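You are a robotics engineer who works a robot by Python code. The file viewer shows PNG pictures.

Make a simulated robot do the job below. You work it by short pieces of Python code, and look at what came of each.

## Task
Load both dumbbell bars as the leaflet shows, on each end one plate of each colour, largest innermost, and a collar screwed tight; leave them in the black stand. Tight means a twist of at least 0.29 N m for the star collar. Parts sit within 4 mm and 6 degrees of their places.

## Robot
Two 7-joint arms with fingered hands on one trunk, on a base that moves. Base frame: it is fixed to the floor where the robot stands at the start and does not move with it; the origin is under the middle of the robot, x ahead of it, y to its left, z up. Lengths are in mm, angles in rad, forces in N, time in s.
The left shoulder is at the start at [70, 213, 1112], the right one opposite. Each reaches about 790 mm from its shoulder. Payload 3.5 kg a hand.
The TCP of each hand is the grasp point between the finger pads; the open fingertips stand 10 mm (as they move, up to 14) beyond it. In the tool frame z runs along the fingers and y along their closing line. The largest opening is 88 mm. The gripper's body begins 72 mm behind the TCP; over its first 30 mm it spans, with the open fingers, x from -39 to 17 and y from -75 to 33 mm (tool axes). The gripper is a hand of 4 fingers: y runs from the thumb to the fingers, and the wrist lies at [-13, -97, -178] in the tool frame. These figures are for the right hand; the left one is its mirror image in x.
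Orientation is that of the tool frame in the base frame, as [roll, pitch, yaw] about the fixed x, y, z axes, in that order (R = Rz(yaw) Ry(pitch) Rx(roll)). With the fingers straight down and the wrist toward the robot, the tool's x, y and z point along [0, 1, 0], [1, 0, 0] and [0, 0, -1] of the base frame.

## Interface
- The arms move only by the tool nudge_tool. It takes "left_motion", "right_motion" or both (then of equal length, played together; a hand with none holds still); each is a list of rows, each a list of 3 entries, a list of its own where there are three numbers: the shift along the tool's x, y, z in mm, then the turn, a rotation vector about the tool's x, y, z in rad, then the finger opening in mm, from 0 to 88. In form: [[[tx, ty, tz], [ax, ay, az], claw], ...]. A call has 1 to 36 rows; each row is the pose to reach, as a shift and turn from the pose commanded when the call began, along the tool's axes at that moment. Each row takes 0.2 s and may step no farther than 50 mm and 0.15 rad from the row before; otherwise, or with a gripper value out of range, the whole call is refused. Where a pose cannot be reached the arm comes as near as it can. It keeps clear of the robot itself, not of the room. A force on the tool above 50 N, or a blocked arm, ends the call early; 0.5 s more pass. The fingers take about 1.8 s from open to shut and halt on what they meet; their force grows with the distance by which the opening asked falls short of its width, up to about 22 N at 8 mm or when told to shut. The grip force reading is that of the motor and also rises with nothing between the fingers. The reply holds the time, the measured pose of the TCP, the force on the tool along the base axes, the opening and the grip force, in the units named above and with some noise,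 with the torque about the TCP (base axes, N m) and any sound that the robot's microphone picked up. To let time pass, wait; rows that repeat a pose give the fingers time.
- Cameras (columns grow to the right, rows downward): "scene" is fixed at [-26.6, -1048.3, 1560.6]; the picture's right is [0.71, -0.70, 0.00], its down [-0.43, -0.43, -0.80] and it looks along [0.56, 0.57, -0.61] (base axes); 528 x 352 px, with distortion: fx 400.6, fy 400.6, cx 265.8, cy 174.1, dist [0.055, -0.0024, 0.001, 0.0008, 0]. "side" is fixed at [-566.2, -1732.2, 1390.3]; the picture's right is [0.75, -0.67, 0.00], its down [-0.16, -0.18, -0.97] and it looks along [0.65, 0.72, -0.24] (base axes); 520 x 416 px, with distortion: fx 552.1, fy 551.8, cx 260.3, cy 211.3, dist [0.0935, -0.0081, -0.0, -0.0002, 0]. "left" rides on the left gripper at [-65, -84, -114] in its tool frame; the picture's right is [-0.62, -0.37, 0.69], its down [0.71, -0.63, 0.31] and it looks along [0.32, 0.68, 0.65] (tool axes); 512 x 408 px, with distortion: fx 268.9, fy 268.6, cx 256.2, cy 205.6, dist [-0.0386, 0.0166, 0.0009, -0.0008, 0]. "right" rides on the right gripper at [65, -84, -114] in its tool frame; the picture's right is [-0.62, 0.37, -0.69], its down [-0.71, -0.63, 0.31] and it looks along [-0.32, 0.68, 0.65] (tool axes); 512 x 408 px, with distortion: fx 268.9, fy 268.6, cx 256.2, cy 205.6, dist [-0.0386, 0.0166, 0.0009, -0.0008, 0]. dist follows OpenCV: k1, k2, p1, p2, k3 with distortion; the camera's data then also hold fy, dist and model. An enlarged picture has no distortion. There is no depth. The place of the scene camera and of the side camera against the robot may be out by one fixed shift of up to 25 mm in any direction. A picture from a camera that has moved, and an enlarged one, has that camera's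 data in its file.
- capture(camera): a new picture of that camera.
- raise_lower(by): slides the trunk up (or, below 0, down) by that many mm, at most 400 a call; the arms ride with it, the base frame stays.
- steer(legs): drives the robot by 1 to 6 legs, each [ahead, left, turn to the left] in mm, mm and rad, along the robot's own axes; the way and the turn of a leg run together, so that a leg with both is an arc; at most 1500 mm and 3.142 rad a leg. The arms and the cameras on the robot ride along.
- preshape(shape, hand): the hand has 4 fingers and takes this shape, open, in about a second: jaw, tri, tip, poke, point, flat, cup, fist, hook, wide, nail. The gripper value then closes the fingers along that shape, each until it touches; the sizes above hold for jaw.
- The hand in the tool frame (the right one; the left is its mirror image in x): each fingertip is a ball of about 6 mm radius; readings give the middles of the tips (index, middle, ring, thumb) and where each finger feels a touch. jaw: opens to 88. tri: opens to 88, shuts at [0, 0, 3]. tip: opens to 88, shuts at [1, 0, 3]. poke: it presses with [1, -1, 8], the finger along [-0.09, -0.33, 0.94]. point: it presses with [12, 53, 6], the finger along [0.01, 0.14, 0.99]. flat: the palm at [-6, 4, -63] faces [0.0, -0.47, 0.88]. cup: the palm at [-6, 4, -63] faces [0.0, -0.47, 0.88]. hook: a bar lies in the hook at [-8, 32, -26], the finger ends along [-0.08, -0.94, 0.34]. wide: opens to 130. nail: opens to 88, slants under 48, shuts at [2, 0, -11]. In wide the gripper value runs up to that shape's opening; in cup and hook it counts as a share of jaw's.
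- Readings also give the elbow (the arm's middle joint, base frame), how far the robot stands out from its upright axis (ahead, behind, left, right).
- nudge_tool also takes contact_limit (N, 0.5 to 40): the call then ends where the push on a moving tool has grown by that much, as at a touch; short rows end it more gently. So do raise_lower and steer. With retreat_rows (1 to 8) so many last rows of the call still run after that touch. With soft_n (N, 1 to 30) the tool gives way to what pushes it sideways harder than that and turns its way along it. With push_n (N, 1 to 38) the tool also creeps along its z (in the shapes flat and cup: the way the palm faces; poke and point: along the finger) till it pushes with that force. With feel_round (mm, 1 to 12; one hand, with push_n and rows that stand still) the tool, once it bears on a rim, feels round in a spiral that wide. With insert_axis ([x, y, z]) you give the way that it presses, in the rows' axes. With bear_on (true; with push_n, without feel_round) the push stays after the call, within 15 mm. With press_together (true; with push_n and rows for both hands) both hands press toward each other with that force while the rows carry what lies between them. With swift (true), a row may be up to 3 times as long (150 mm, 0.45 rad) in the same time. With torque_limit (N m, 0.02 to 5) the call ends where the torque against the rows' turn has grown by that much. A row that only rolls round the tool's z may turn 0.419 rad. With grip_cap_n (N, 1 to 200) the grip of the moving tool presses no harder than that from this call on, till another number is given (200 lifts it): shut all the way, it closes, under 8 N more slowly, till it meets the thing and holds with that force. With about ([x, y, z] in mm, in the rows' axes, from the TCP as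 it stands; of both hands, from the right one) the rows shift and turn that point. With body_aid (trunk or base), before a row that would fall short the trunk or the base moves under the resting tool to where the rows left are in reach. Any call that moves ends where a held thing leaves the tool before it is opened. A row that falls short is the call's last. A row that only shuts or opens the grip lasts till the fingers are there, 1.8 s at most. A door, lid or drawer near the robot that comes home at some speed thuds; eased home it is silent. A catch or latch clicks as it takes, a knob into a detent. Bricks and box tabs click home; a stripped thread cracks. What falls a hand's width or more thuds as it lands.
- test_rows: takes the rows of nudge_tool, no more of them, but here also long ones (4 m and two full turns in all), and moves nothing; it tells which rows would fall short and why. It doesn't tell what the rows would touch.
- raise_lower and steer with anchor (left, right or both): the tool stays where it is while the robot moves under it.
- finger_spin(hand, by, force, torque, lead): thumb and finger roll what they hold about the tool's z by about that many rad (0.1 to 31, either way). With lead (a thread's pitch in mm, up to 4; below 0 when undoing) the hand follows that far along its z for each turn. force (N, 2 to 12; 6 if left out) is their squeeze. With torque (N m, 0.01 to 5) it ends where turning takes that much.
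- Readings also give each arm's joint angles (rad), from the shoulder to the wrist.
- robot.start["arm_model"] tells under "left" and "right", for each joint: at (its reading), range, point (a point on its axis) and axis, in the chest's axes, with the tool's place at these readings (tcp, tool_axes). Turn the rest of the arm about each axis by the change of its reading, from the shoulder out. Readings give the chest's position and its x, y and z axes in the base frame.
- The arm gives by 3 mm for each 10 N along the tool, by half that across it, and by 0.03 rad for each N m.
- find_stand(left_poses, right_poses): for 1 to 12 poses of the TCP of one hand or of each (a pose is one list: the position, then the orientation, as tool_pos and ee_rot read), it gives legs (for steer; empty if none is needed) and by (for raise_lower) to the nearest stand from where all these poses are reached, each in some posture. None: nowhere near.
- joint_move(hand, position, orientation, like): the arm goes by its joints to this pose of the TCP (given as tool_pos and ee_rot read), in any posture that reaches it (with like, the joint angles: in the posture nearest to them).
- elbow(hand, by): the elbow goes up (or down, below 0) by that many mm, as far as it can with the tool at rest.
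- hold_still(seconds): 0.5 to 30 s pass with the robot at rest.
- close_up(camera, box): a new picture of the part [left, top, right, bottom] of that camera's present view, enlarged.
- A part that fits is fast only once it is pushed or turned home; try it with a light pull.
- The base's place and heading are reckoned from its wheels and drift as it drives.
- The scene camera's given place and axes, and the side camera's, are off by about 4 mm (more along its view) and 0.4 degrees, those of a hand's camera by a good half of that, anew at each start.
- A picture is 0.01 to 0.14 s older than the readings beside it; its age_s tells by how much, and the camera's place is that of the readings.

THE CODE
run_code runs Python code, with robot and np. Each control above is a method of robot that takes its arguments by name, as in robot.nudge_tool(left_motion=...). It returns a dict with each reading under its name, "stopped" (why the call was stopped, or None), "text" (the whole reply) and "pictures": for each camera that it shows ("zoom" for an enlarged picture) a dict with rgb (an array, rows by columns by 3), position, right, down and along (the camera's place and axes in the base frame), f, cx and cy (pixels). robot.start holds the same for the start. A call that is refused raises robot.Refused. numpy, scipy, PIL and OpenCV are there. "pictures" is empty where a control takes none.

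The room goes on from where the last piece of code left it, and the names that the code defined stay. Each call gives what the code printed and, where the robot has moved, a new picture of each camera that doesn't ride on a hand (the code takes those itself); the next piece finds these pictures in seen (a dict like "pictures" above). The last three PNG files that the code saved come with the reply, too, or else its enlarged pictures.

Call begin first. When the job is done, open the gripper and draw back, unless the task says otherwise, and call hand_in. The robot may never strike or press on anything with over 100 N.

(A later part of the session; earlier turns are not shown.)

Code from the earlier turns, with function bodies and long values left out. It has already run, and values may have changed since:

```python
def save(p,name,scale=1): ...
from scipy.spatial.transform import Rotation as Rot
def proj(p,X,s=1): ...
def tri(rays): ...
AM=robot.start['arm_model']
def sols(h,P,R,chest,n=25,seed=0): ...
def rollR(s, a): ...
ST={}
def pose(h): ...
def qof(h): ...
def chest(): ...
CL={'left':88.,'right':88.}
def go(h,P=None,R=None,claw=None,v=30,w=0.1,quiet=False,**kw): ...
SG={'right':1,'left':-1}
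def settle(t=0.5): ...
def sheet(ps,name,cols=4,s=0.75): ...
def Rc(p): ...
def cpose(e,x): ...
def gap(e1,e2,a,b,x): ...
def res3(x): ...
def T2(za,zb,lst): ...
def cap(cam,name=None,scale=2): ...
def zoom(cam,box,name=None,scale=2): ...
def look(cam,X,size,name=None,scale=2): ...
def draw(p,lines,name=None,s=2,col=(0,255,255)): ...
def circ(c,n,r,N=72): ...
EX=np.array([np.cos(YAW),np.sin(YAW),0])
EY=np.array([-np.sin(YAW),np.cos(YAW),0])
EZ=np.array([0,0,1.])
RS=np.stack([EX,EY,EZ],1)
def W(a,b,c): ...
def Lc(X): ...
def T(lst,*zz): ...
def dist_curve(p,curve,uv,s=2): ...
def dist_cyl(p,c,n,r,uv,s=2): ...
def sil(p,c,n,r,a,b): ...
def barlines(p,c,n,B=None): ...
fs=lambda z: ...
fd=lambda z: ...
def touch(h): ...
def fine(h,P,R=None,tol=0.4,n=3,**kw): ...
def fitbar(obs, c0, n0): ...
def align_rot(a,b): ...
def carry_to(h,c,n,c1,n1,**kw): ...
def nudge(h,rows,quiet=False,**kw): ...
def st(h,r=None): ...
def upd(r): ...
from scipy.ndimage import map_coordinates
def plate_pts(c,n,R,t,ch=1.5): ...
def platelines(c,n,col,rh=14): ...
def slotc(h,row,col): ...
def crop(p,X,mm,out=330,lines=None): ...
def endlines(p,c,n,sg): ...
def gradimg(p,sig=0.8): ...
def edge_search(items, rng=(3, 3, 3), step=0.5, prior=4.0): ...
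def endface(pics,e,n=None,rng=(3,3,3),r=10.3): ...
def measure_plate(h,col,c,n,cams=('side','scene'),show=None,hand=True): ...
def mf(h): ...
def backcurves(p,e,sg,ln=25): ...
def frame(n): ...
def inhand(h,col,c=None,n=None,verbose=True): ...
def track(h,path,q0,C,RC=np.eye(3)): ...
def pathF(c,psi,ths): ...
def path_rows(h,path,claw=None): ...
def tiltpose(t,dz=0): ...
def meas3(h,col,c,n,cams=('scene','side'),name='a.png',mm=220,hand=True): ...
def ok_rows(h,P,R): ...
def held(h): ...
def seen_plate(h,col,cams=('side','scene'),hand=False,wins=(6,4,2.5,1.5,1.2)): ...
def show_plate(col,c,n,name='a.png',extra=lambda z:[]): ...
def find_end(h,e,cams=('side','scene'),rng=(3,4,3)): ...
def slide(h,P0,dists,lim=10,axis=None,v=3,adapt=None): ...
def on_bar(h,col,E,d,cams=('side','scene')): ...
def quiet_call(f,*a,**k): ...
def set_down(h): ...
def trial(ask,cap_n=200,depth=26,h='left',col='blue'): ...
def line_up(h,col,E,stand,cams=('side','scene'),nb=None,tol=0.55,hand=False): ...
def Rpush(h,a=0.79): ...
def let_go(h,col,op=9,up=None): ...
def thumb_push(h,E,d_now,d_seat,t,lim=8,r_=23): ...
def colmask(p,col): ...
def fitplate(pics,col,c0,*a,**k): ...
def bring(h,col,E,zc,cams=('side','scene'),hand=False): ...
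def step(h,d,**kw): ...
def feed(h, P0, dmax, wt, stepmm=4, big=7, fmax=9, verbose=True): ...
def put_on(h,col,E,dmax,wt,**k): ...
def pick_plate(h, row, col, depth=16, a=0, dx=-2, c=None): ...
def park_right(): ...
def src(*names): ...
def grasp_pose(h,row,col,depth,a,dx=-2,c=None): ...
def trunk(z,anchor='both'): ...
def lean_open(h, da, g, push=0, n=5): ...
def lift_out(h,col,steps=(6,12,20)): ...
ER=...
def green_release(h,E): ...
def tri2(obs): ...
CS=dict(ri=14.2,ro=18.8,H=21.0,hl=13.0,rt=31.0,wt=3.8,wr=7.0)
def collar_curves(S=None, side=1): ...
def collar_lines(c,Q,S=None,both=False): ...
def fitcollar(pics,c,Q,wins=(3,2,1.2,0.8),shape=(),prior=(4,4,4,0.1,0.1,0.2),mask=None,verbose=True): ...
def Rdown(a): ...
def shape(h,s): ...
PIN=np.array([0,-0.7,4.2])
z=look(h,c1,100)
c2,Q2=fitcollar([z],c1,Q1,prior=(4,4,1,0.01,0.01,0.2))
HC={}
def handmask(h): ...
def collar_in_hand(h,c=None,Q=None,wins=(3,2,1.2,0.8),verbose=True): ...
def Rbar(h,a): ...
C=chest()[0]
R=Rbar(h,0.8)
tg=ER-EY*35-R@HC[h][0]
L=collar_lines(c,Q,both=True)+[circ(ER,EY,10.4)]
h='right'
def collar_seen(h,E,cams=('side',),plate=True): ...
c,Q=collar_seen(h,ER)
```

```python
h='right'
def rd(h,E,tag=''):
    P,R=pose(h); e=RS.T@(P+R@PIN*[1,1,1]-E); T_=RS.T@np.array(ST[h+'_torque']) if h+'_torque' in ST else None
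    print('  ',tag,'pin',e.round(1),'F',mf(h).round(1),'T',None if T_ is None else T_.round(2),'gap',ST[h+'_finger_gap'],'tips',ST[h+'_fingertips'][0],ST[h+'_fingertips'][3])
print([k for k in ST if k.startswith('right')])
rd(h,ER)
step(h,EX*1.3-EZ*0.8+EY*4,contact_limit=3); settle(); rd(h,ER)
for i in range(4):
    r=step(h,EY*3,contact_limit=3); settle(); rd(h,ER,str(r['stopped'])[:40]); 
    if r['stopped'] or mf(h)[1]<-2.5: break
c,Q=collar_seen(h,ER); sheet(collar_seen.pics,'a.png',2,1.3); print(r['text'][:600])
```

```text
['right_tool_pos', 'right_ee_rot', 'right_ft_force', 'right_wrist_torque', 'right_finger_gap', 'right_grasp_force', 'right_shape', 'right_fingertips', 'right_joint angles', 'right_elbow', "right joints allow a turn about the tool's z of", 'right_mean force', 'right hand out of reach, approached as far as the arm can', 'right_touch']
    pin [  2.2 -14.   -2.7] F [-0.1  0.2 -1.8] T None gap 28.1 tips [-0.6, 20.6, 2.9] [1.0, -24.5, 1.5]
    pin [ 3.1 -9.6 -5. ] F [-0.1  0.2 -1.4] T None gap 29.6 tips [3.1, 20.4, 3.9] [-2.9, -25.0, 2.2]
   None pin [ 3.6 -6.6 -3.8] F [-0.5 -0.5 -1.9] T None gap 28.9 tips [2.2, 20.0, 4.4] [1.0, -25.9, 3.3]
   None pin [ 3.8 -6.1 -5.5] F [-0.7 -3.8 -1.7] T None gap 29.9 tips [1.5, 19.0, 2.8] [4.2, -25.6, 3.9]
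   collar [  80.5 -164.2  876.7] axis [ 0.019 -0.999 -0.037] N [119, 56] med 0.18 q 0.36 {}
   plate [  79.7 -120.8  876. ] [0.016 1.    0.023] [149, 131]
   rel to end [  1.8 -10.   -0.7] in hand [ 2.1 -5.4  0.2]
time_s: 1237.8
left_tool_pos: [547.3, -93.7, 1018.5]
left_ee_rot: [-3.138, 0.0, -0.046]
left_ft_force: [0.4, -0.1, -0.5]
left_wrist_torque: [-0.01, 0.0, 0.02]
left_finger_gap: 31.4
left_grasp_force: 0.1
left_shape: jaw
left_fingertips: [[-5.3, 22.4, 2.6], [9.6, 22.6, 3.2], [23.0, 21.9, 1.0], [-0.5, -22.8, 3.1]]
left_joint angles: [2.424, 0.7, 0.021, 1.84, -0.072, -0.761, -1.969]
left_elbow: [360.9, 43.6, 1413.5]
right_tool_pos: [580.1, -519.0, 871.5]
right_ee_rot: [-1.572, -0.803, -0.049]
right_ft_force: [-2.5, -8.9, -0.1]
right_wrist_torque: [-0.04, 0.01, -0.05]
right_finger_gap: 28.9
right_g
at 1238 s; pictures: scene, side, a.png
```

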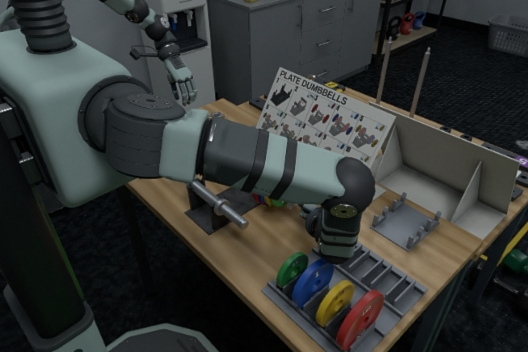

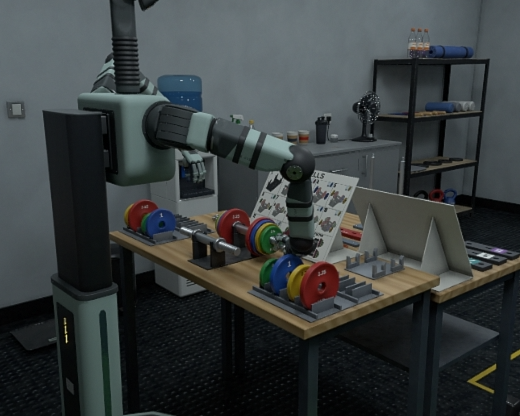

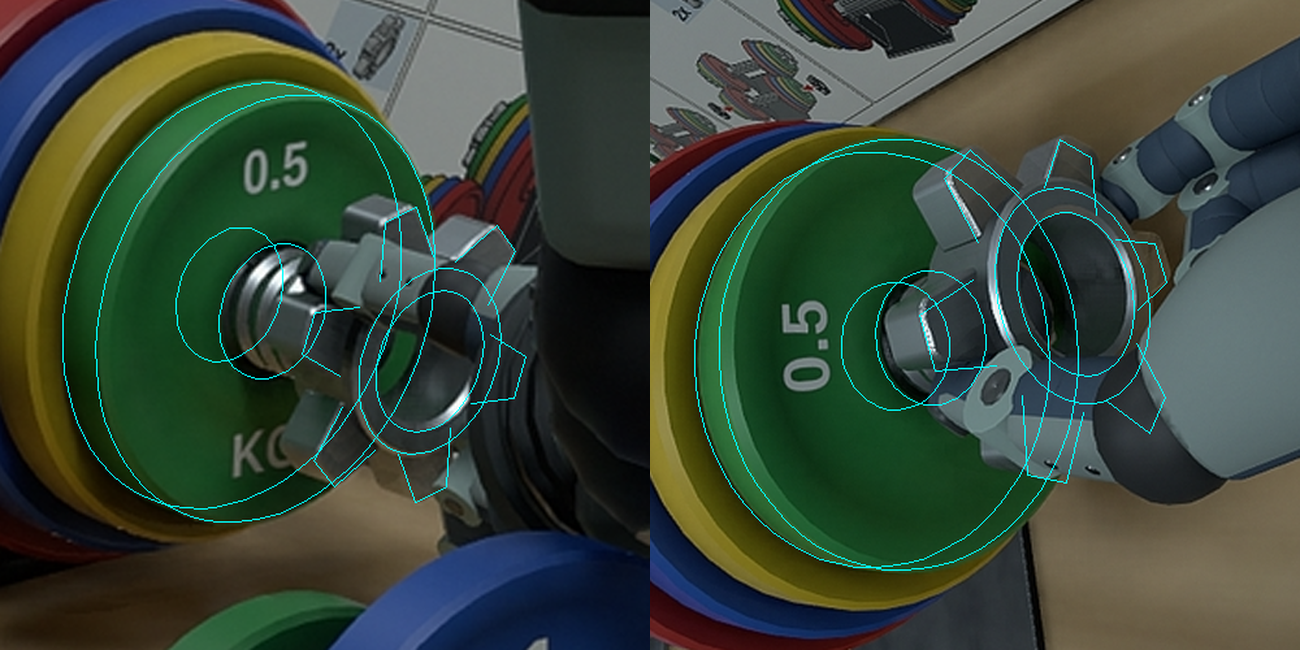

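```python
h='right'
def rd(h,E,tag=''):
    P,R=pose(h); e=RS.T@(P+R@PIN-E); T_=RS.T@np.array(ST[h+'_wrist_torque'])
    print('  ',tag,'pin',e.round(1),'F',mf(h).round(1),'T',T_.round(2),'gap',ST[h+'_finger_gap'],'tips',ST[h+'_fingertips'][0],ST[h+'_fingertips'][3])
PIN=np.array([0,-3.0,3.0])
ps=[]
for i in range(4):
    settle(); rd(h,ER); ps.append(crop(look(h,ER,110),ER-EY*10,100,380))
sheet(ps,'a.png',4,1); print(ST["right joints allow a turn about the tool's z of"])
```

```text
pin [ 1.5 -7.6 -3.3] F [-1.1 -3.6 -1.5] T [-0.03  0.05 -0.05] gap 31.0 tips [4.2, 19.2, 3.0] [0.4, -25.3, 2.1]
    pin [ 1.4 -7.5 -3.5] F [-1.1 -2.7 -0.9] T [0.04 0.   0.05] gap 31.1 tips [4.2, 19.2, 3.0] [0.9, -26.1, 1.6]
    pin [ 3.3 -6.1 -4.1] F [-1.1 -2.6 -1.6] T [ 0.02 -0.02  0.02] gap 31.1 tips [4.2, 19.2, 3.0] [2.1, -25.8, 3.1]
    pin [ 2.9 -6.  -4.3] F [-1.4 -2.3 -2.1] T [0.03 0.   0.08] gap 31.4 tips [4.2, 19.2, 3.0] [4.0, -25.8, 3.2]
[1.745, -0.873]
at 1240 s; pictures: scene, side, a.png
```

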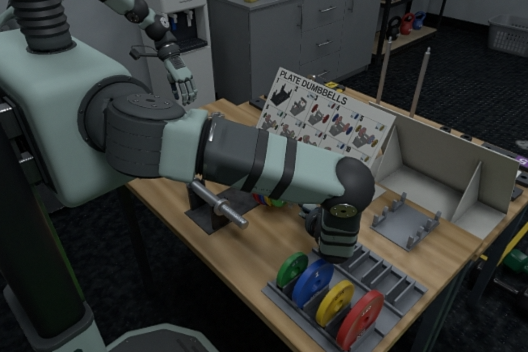

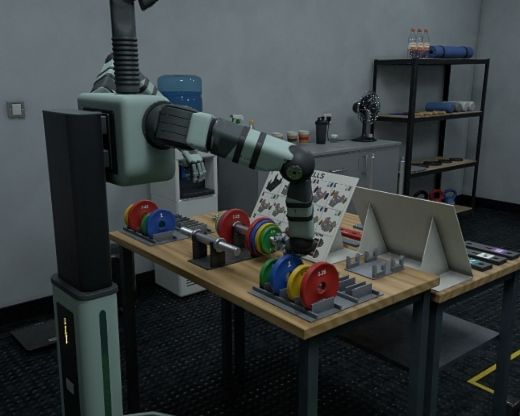

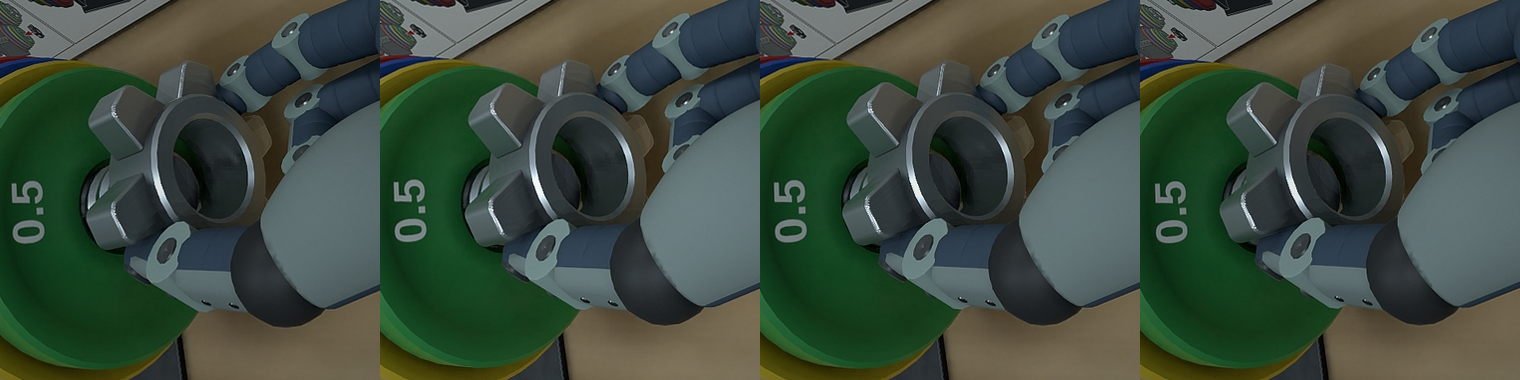

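```python
h='right'
step(h,-EY*3,grip_cap_n=10); settle(1.5); rd(h,ER); print(ST[h+'_grasp_force'])
ps=[]
for i in range(3):
    settle(); rd(h,ER)
c,Q=collar_seen(h,ER); g=collar_seen.g
e=g-EY*31.3+EZ*0.5
zz=[look('side',c,80),look(h,c,80)]
L=collar_lines(c,Q)+[circ(e,EY,10.4),circ(e+EY*2,EY,12.5),circ(c-Q[:,2]*8.6,Q[:,2],13.2),circ(c+Q[:,2]*8.6,Q[:,2],13.2)]
sheet([crop(z,c,80,600,L) for z in zz]+[crop(z,c,80,600) for z in zz],'a.png',2,1); print('collar - axis',(RS.T@(c-e)).round(1))
```

```text
pin [ 0.2 -8.1 -2.8] F [-0.  -0.  -1.8] T [-0.01 -0.02  0.01] gap 33.0 tips [-1.0, 19.7, 2.8] [2.1, -25.8, 3.6]
9.5
    pin [ 0.2 -8.1 -2.8] F [-0.  -0.2 -1.9] T [-0.03 -0.03  0.01] gap 33.0 tips [-1.0, 19.7, 2.8] [-0.3, -26.3, 2.5]
    pin [ 0.2 -8.  -2.8] F [-0.3 -0.5 -2.1] T [-0.02  0.02  0.01] gap 33.0 tips [-1.0, 19.7, 2.8] [-0.3, -26.3, 2.5]
    pin [ 0.2 -8.  -2.8] F [-0.1  0.  -1.7] T [0.02 0.02 0.02] gap 33.0 tips [-1.0, 19.7, 2.8] [-0.3, -26.3, 2.5]
   collar [  79.  -165.1  876.5] axis [ 0.035 -0.996 -0.087] N [99, 85] med 0.27 q 0.30 {}
   plate [  79.8 -121.8  875.4] [0.032 0.999 0.042] [119, 139]
   rel to end [  0.3 -10.9  -0.9] in hand [ 1.4 -4.3  0.1]
collar - axis [ -0.8 -12.    0.7]
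at 1244 s; pictures: scene, side, a.png
```

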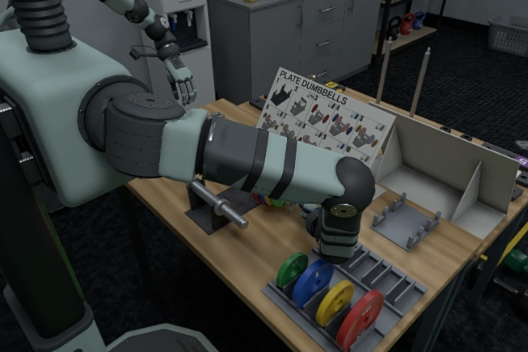

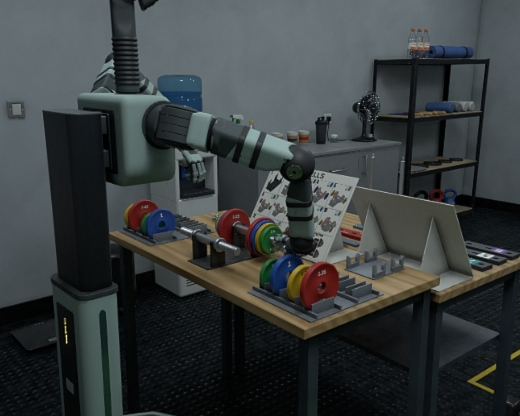

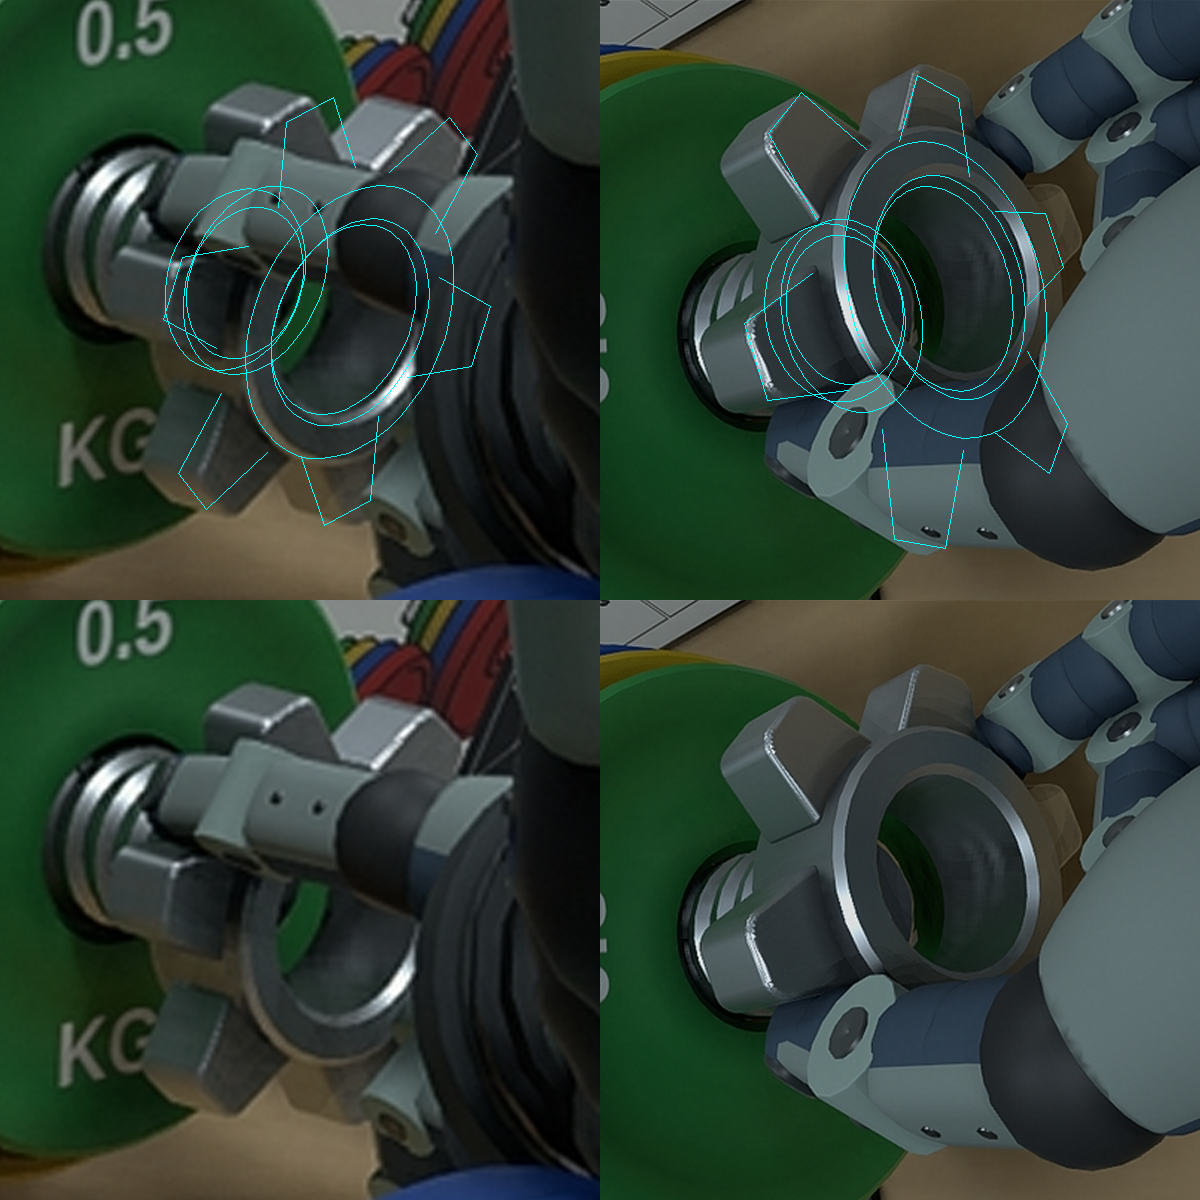

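```python
h='right'
class _M: pass
ca,Qa=fitcollar([z],c2,Q2,prior=(4,4,4,0.005,0.005,0.2),shape=('ri','ro','hl','rt','wt','wr'))
top=ca+Qa[:,2]*CS['H']/2
L=[circ(top-Qa[:,2]*d,Qa[:,2],13.2) for d in (1.2,15,17,19)]
S=fitcollar.S; zt=S['hl']/2-S['H']/2
for k in range(6):
    Qk=Qa@Rot.from_rotvec([0,0,k*np.pi/3]).as_matrix()
    for d in (0,10,12): L.append(top+np.array([[19,S['wr'],zt-d],[S['rt'],S['wt'],zt-d],[S['rt'],-S['wt'],zt-d],[19,-S['wr'],zt-d]])@Qk.T)
sheet([crop(z,ca,80,760,L),crop(z,ca,80,760)],'a.png',2,1)
```

```text
collar [   8.1 -211.6  809.6] axis [ 0.001 -0.002  1.   ] N [158] med 0.04 q 0.91 {'ri': np.float64(14.4), 'ro': np.float64(19.0), 'hl': np.float64(11.1), 'rt': np.float64(30.5), 'wt': np.float64(4.5), 'wr': np.float64(7.1)}
at 1244 s; pictures: a.png
```

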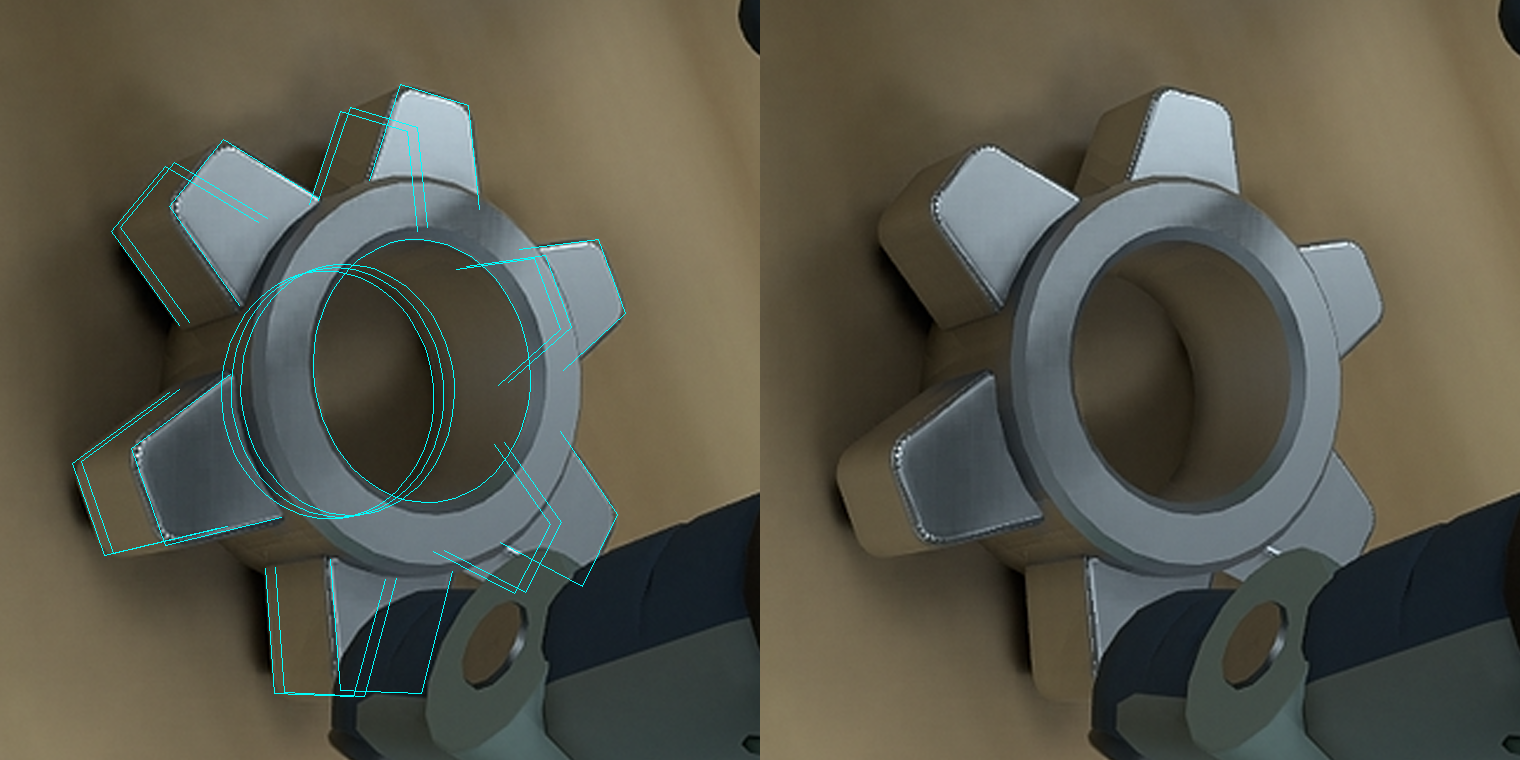

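```python
CS.update(H=20.0,hl=11.6,rt=30.5,wt=4.5)
def collar_pts(v):
    # points and tangents on the collar's edges that are seen from the camera at v (collar frame)
    S=CS; sd=np.sign(v[2]); t=np.linspace(0,2*np.pi,48,endpoint=False); e=np.c_[np.cos(t),np.sin(t),0*t]; tg=np.c_[-np.sin(t),np.cos(t),0*t]; Z=np.array([0,0,sd]); Pn=[];Tn=[]
    def add(p,t_,m=None):
        if m is not None: p,t_=p[m],t_[m]
        Pn.append(p); Tn.append(t_)
    add(e*S['ri']+Z*10,tg); add(e*S['ro']+Z*10,tg)
    vh=v/np.linalg.norm(v); near=e@vh
    add(e*20+Z*9,tg,near>0.25); add(e*13.2+Z*8.8,tg,near<-0.2)
    p=e*13.2-Z*8.8; k=17.6/(abs(v[2])+8.8); q=p+(v-p)*k; add(p,tg,np.hypot(q[:,0],q[:,1])<12.7)
    for k in range(6):
        Qk=Rot.from_rotvec([0,0,k*np.pi/3]).as_matrix(); s=np.linspace(0.25,0.85,5)[:,None]; z=sd*S['hl']/2
        segs=[(np.array([19,sg*S['wr'],z])*(1-s)+np.array([S['rt'],sg*S['wt'],z])*s,np.tile([11.5,sg*(S['wt']-S['wr']),0],(5,1))) for sg in (1,-1)]+[(np.c_[np.full(3,S['rt']),np.linspace(-2.3,2.3,3),np.full(3,z)],np.tile([0,1.,0],(3,1)))]
        for p,t_ in segs:
            p=p@Qk.T; t_=t_@Qk.T; q=p+(v-p)*(3.5/(abs(v[2])-5.8)); add(p,t_/np.linalg.norm(t_,axis=1)[:,None],np.hypot(q[:,0],q[:,1])>20.3)
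        if Qk[:,0]@vh>0.3:
            p=np.c_[np.full(3,S['rt']),np.linspace(-2.3,2.3,3),np.full(3,-sd*5.5)]@Qk.T; add(p,np.tile(Qk[:,1],(3,1)))
    return np.vstack(Pn),np.vstack(Tn)
from scipy.optimize import minimize
def fitcollar2(p,c,Q,mask=None,spread=(2,2,2,0.06,0.06,0.08),prior=(5,5,5,0.2,0.2,0.3),n=12,verbose=True):
    sc=p['f']/((c-p['position'])@p['along']); Pn,Tn=collar_pts(Q.T@(p['position']-c)); uv=proj(p,c+Pn@Q.T)
    ok=(uv[:,0]>3)&(uv[:,1]>3)&(uv[:,0]<p['rgb'].shape[1]-4)&(uv[:,1]<p['rgb'].shape[0]-4)
    if mask is not None: ok&=mask(p,uv)
    Pn,Tn=Pn[ok],Tn[ok]; uv=uv[ok]; tg=proj(p,c+(Pn+Tn*0.1)@Q.T)-uv; tg/=np.linalg.norm(tg,axis=1)[:,None]; nr=np.c_[tg[:,1],-tg[:,0]]
    mod=lambda x:(c+x[:3],Q@Rot.from_rotvec(x[3:]).as_matrix())
    J=np.stack([((proj(p,(lambda m:m[0]+Pn@m[1].T)(mod(np.eye(6)[i]*1e-2)))-uv)*nr).sum(1)/1e-2/sc for i in range(6)],1)
    ts=np.linspace(-7,7,281); Qp=uv[:,None]+ts[None,:,None]*sc*nr[:,None]; gx,gy=gradimg(p,max(0.7,0.17*sc)); gx,gy=gx.mean(2),gy.mean(2)
    a=map_coordinates(gx,[Qp[...,1],Qp[...,0]],order=1); b=map_coordinates(gy,[Qp[...,1],Qp[...,0]],order=1)
    E=np.clip(np.abs(a*nr[:,:1]+b*nr[:,1:])-np.abs(a*tg[:,:1]+b*tg[:,1:]),0,None)*sc; E=E/(E+0.25)
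    from scipy.ndimage import gaussian_filter1d
    r=np.arange(len(J)); pr=np.array(prior)
    def score(X,E):
        k=np.clip((X@J.T+7)*20,0,279.99); i=k.astype(int); f=k-i
        return (E[r,i]*(1-f)+E[r,i+1]*f).mean(1)-0.02*((X/pr)**2).sum(1)
    rg=np.random.default_rng(0); Cov=np.linalg.inv(J.T@J/len(J)+np.diag(0.05/np.array(spread)**2)); Lh=np.linalg.cholesky(Cov)
    X=rg.normal(size=(20000,6))*np.array(spread)
    for sg,stp,keep in ((8,0.3,400),(6,0.2,300),(4,0.15,200),(2,0.1,150),(1,0.06,100),(1,0.04,60),(1,0.02,30),(1,0.01,1)):
        s=score(X,gaussian_filter1d(E,sg,axis=1)); X=X[np.argsort(-s)[:keep]]; best=X[0]; X=np.vstack([X,np.repeat(X,25,0)+rg.normal(size=(len(X)*25,6))@Lh.T*stp])
    cc,Qx=mod(best); fitcollar2.q=s.max()
    if verbose: print('   collar',Lc(cc).round(1),'axis',(RS.T@Qx[:,2]).round(3),'score %.3f'%s.max(),'N',len(J))
    return cc,Qx
def cdots(p,c,Q):
    Pn,Tn=collar_pts(Q.T@(p['position']-c)); return [c+np.array([a-0.4*b,a+0.4*b])@Q.T for a,b in zip(Pn,Tn)]
P,R=pose(h); zh3=look(h,ER,150)
c,Q=P+R@np.array([0,-3,1.5]),R@Rot.from_rotvec([0,0,np.radians(120.5)]).as_matrix()@np.diag([1,-1,-1])
for i in range(2): c,Q=fitcollar2(zh3,c,Q,mask=handmask(h))
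print('in hand',(R.T@(c-P)).round(1),(R.T@Q[:,2]).round(3))
g=ER+EY*31.3-EZ*0.5; g1,n1,_,_=fitplate([zh3],'green',g,EY,verbose=True,wins=(5,4,2.5,1.5,1.2))
print('collar - plate',(RS.T@(c-g1)).round(1))
sheet([crop(zh3,c,80,700,cdots(zh3,c,Q)),crop(zh3,ER,140,700,platelines(g1,n1,'green'))],'a.png',2,1)
```

```text
collar [  81.2 -163.9  872.8] axis [ 0.003 -1.     0.011] score 0.503 N 164
   collar [  81.2 -164.   872.8] axis [ 0.015 -1.     0.021] score 0.526 N 180
in hand [ 0.3 -0.1  1.3] [ 0.028  0.    -1.   ]
green  loc [  79.7 -123.3  875.5] n [0.002 1.    0.014] R 44.4 t 13.6 N [136] med 0.07
collar - plate [  1.5 -40.7  -2.8]
at 1244 s; pictures: a.png
```

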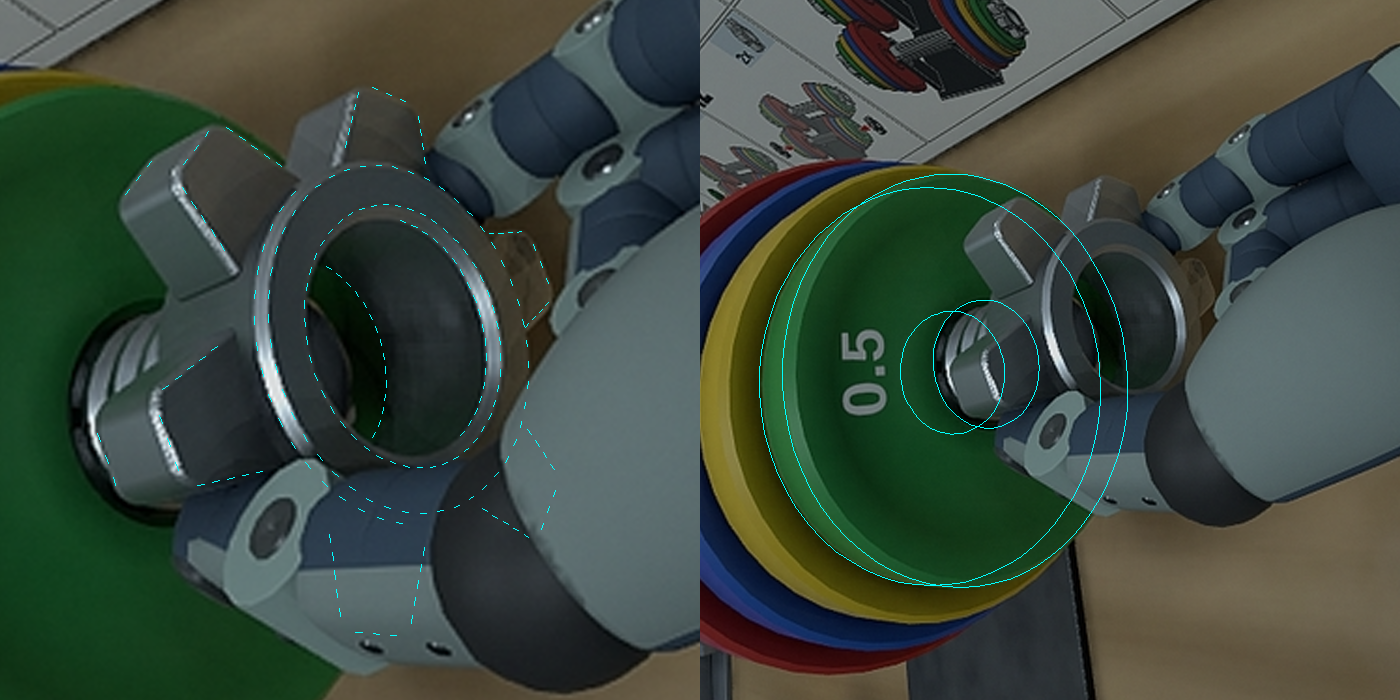

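```python
h='right'
def tipmask(h):
    def m(p,uv):
        P,R=pose(h); ok=np.ones(len(uv),bool); tp=np.array(ST[h+'_fingertips']); cz=(P-p['position'])@p['along']
        th=tp[3]; ix=tp[0]
        balls=[(th,7.5),(th+[0,-3,-10],9),(th+[0,-6,-20],10.5),(th+[0,-7,-32],10.5),(th+[0,-7,-45],12),(th+[0,-5,-58],17),(th+[0,-3,-72],20),(np.array([0,-30,-85.]),28),(ix,6),(ix+[0,5,-12],8),(ix+[0,9,-25],9),(ix+[0,11,-40],9)]
        for q,rad in balls:
            Xw=P+R@q; dz=(Xw-p['position'])@p['along']
            if dz<cz+3: ok&=np.linalg.norm(uv-proj(p,Xw)[0],axis=1)>rad*p['f']/dz
        return ok
    return m
def rel_rays(items):
    # each item: (pic, collar centre, plate centre) as fitted in that picture; the offset that suits all, across the rays
    A=np.zeros((3,3)); b=np.zeros(3)
    for p,c,g in items:
        d=c-p['position']; D=np.linalg.norm(d); d/=D; M=np.eye(3)-np.outer(d,d)*(0.9 if D<400 else 1); A+=M; b+=M@(c-g)
    return RS.T@np.linalg.solve(A,b)
zs3=look('side',ER,150)
cs_,Qs=c+(g-g1),Q
for i in range(2): cs_,Qs=fitcollar2(zs3,cs_,Qs,mask=tipmask(h),spread=(2,2,2,0.02,0.02,0.03),prior=(5,5,5,.05,.05,.05))
gs,ns,_,_=fitplate([zs3],'green',g,EY,verbose=True,wins=(4,2.5,1.5,1.2))
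print(rel_rays([(zh3,c,g1),(zs3,cs_,gs)]).round(1))
sheet([crop(zs3,c,80,700,cdots(zs3,cs_,Qs)),crop(zs3,ER,140,700,platelines(gs,ns,'green'))],'a.png',2,1)
```

```text
collar [  80.7 -163.7  875.3] axis [ 0.033 -0.999  0.016] score 0.381 N 113
   collar [  80.6 -163.7  875.3] axis [ 0.036 -0.999  0.012] score 0.405 N 113
green  loc [  69.2 -132.1  881.4] n [-0.022  1.     0.003] R 44.4 t 13.6 N [151] med 0.09
[  1.7 -42.   -1.7]
at 1244 s; pictures: a.png
```

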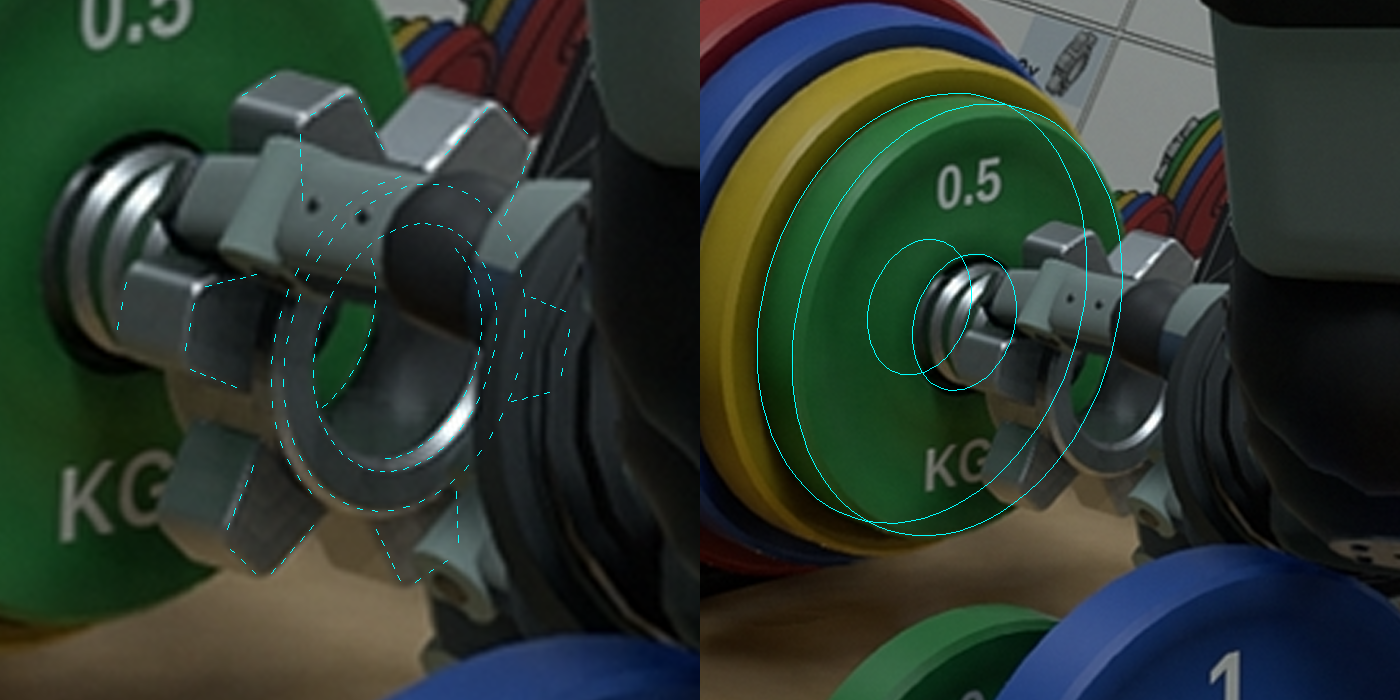

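```python
h='right'
HC[h]=(np.array([0,-2,1.]),R.T@Q)
def collar_rel(h,E,side=True,dg=31.3):
    P,R=pose(h); c,Q=P+R@HC[h][0],R@HC[h][1]; g=E+SG[h]*EY*dg-EZ*0.5; zh=look(h,E,150)
    for i in range(2): c,Q=fitcollar2(zh,c,Q,mask=handmask(h),verbose=False)
    q=fitcollar2.q; g1,n1,_,_=fitplate([zh],'green',g,EY,verbose=False,wins=(5,4,2.5,1.5,1.2))
    d=(c-zh['position']); d/=np.linalg.norm(d); ch=c-2*d+(g-g1); HC[h]=(R.T@(c-2*d-P),R.T@Q); pics=[crop(zh,c,100,500,cdots(zh,c,Q)+platelines(g1,n1,'green'))]; s=''
    if side:
        zs=look('side',E,150); cs_,Qs=ch,Q
        for i in range(2): cs_,Qs=fitcollar2(zs,cs_,Qs,mask=tipmask(h),spread=(2,2,2,0.02,0.02,0.03),prior=(5,5,5,.05,.05,.05),verbose=False)
        ds=cs_-zs['position']; ds/=np.linalg.norm(ds); X,gap=tri([(ch,d),(cs_,ds)]); s='both %s gap %s q %.2f'%((RS.T@(X-E)).round(1),gap,fitcollar2.q); pics.append(crop(zs,ch,100,500,cdots(zs,cs_,Qs)))
    print('   hand',(RS.T@(ch-E)).round(1),'axis',(RS.T@Q[:,2]).round(3),'q %.2f'%q,'in hand',HC[h][0].round(1),s); collar_rel.pics=pics; return (X if side else ch),Q
step(h,-EX*1.0+EZ*1.7); settle(); rd(h,ER); collar_rel(h,ER)
r=nudge(h,[[[0,0,0],[0,0,0],0.0]]*8,True,push_n=4); settle(); rd(h,ER,'push'); c,Q=collar_rel(h,ER); sheet(collar_rel.pics,'a.png',2,1.3)
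```

```text
pin [ 1.  -8.7 -2. ] F [-0.2  0.1 -1.2] T [0. 0. 0.] gap 33.2 tips [-1.0, 19.9, 2.7] [-0.3, -26.3, 2.5]
   hand [ -0.4 -11.7   0.6] axis [-0.022 -1.     0.006] q 0.56 in hand [ 1.  -3.7 -1.5] both [ -0.5 -11.1   0.3] gap [0.2, 0.2] q 0.39
   push pin [ 0.9 -5.8 -2.1] F [ 0.5 -3.8 -0.8] T [0.01 0.   0.04] gap 33.2 tips [-1.3, 20.1, 2.5] [-0.3, -26.3, 2.5]
   hand [ -0.2 -10.4   0.8] axis [-0.012 -1.    -0.008] q 0.55 in hand [ 0.6 -4.7 -1.6] both [-0.2 -9.5  0.3] gap [0.2, 0.2] q 0.41
at 1248 s; pictures: scene, side, a.png
```

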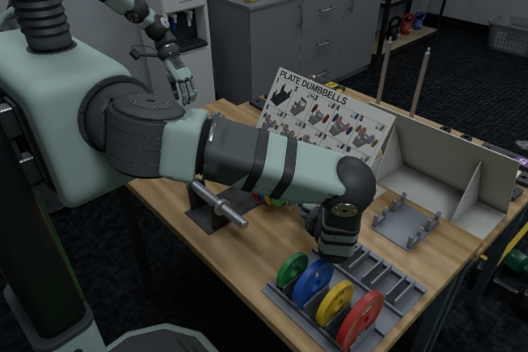

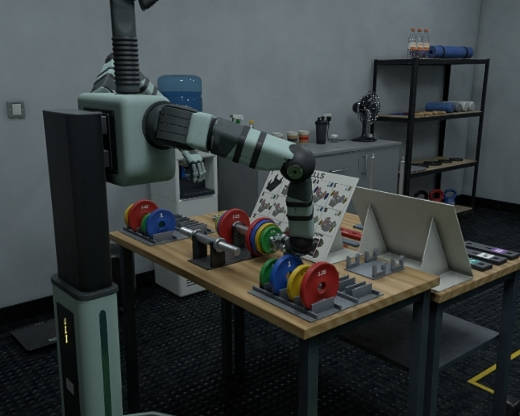

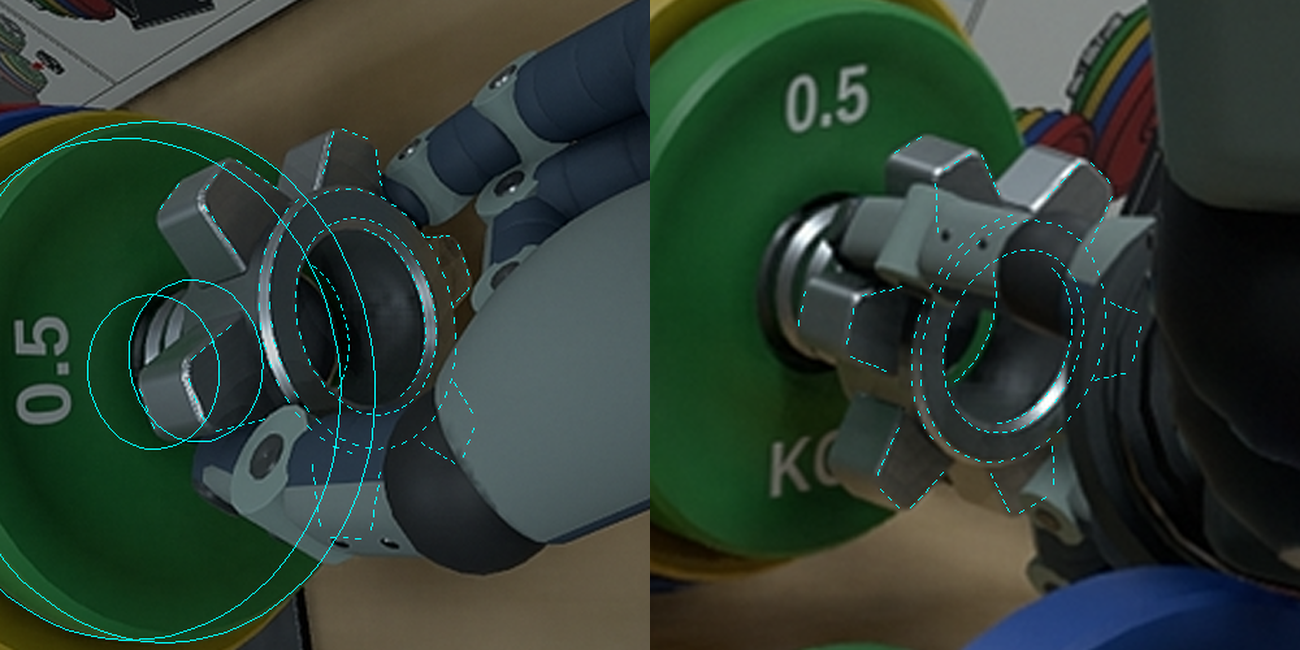

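```python
h='right'; AB=[0,-3.7,0]
def roll_of(h):
    y=RS.T@pose(h)[1][:,1]; return np.arctan2(y[0],-y[2])
def turn(h,ang,w=0.1,claw=None,lead=0,**kw):
    n=int(np.ceil(abs(ang)/w)); c=float(CL[h] if claw is None else claw)
    return nudge(h,[[[0,0,lead*k/n],[0,0,ang*k/n],c] for k in range(1,n+1)],True,about=AB,**kw)
for i in range(3):
    r=turn(h,0.38,w=0.07,push_n=4,torque_limit=0.25); settle(); rd(h,ER,'a %.2f'%roll_of(h)); 
    if r['stopped']: break
print(r['text'][-400:])
c,Q=collar_rel(h,ER); sheet(collar_rel.pics,'a.png',2,1.3)
```

```text
a 0.41 pin [-0.7 -5.9 -2.4] F [-0.  -3.8 -0.8] T [ 0.   -0.04  0.03] gap 34.4 tips [0.6, 19.8, 3.7] [-0.3, -26.3, 2.5]
   a 0.04 pin [ 0.3 -6.3 -1.4] F [-0.4 -2.7  0.5] T [-0.04 -0.02  0.01] gap 33.5 tips [0.1, 19.7, 2.7] [0.8, -26.9, 3.3]
   a -0.34 pin [ 0.3 -4.9 -2.2] F [ 0.5 -4.3  0.3] T [-0.03 -0.01 -0.04] gap 33.8 tips [0.1, 19.7, 2.7] [-0.3, -26.4, 2.2]
0.621, 1.246, -0.197, -0.937, 1.349]
right_elbow: [414.0, -742.9, 1203.6]
right joints allow a turn about the tool's z of: [0.698, -2.094]
trunk travel left (down, up): [-825.0, 15.0]
robot x, y, heading: [116.9, -355.0, -0.011]
stands out: [573.0, 265.0, 472.0, 463.0]
chest position: [118.7, -353.9, 1262.0]
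chest axes: [[0.9999, -0.0143, -0.0034], [0.0144, 0.9999, 0.0005], [0.0034, -0.0005, 1.0]]
   hand [-0.  -8.4  0.1] axis [-0.016 -1.     0.005] q 0.57 in hand [ 1.1 -4.5 -1. ] both [-0.2 -8.1  0.2] gap [0.2, 0.2] q 0.32
at 1254 s; pictures: scene, side, a.png
```

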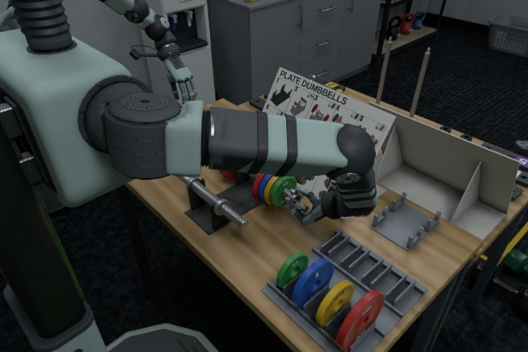

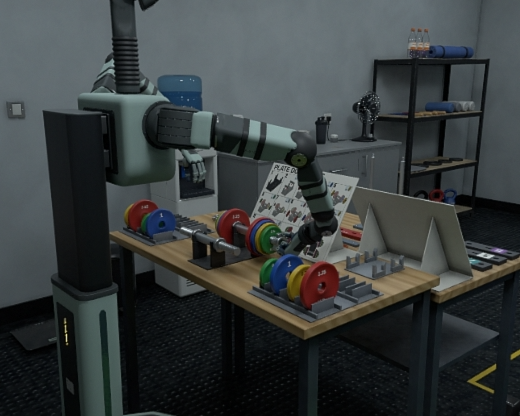

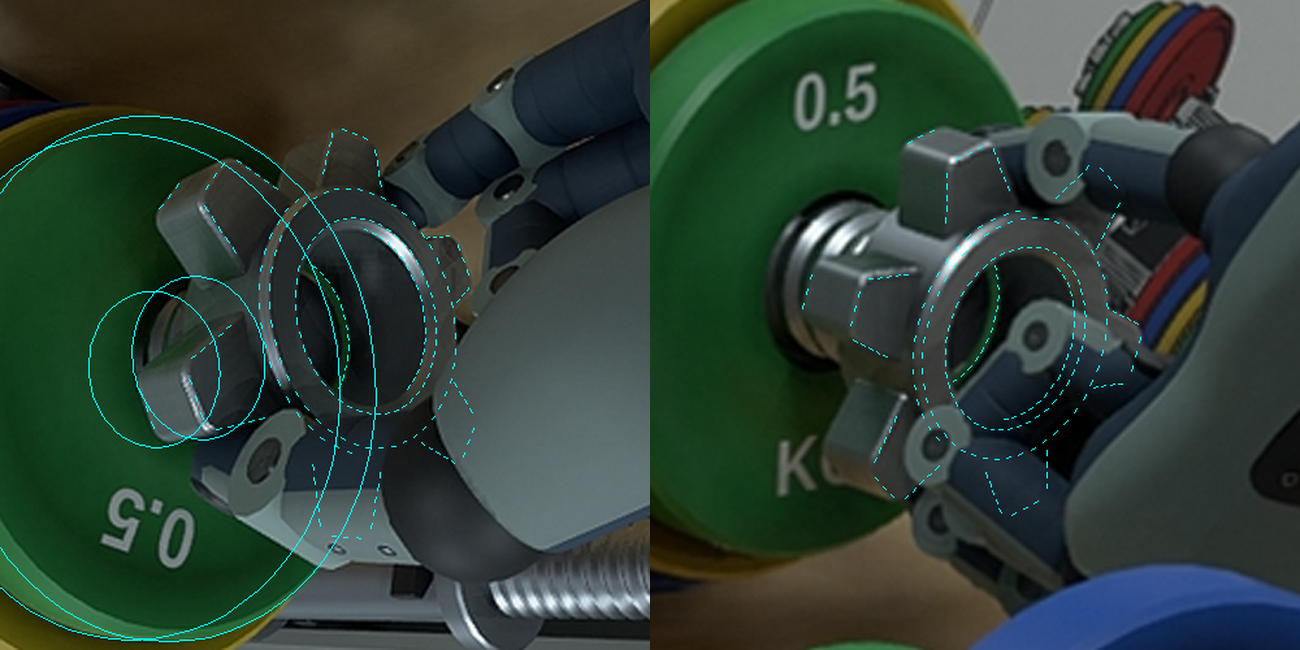

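```python
h='right'
r=turn(h,0.35,w=0.07,push_n=4,torque_limit=0.25); settle(); rd(h,ER,'a %.2f'%roll_of(h))
for i in range(4):
    step(h,-EY*1.5); settle(); rd(h,ER,'pull')
    if mf(h)[1]>2: break
c,Q=collar_rel(h,ER); sheet(collar_rel.pics,'a.png',2,1.3)
```

```text
a -0.69 pin [ 0.  -4.5 -1.7] F [ 0.4 -2.9 -1.1] T [-0.01 -0.04  0.01] gap 33.5 tips [0.1, 19.7, 2.7] [-0.3, -26.4, 2.2]
   pull pin [ 0.3 -4.6 -1.7] F [-1.  -2.3 -0.4] T [ 0.01 -0.02  0.01] gap 33.0 tips [0.1, 19.7, 2.7] [-0.3, -26.4, 2.2]
   pull pin [ 0.2 -4.8 -1.7] F [ 0.1 -1.1 -0.4] T [-0.02 -0.04 -0.01] gap 33.0 tips [0.1, 19.7, 2.7] [-0.2, -26.6, 3.0]
   pull pin [-0.3 -4.6 -2. ] F [ 1.4  2.5 -1. ] T [-0.05  0.01  0.03] gap 32.6 tips [0.1, 19.7, 2.7] [-0.2, -26.6, 3.0]
   hand [ 0.3 -8.4  0.2] axis [-0.011 -1.     0.009] q 0.59 in hand [ 1.  -5.  -2.2] both [-0.2 -7.9  0. ] gap [0.1, 0.1] q 0.28
at 1259 s; pictures: scene, side, a.png
```

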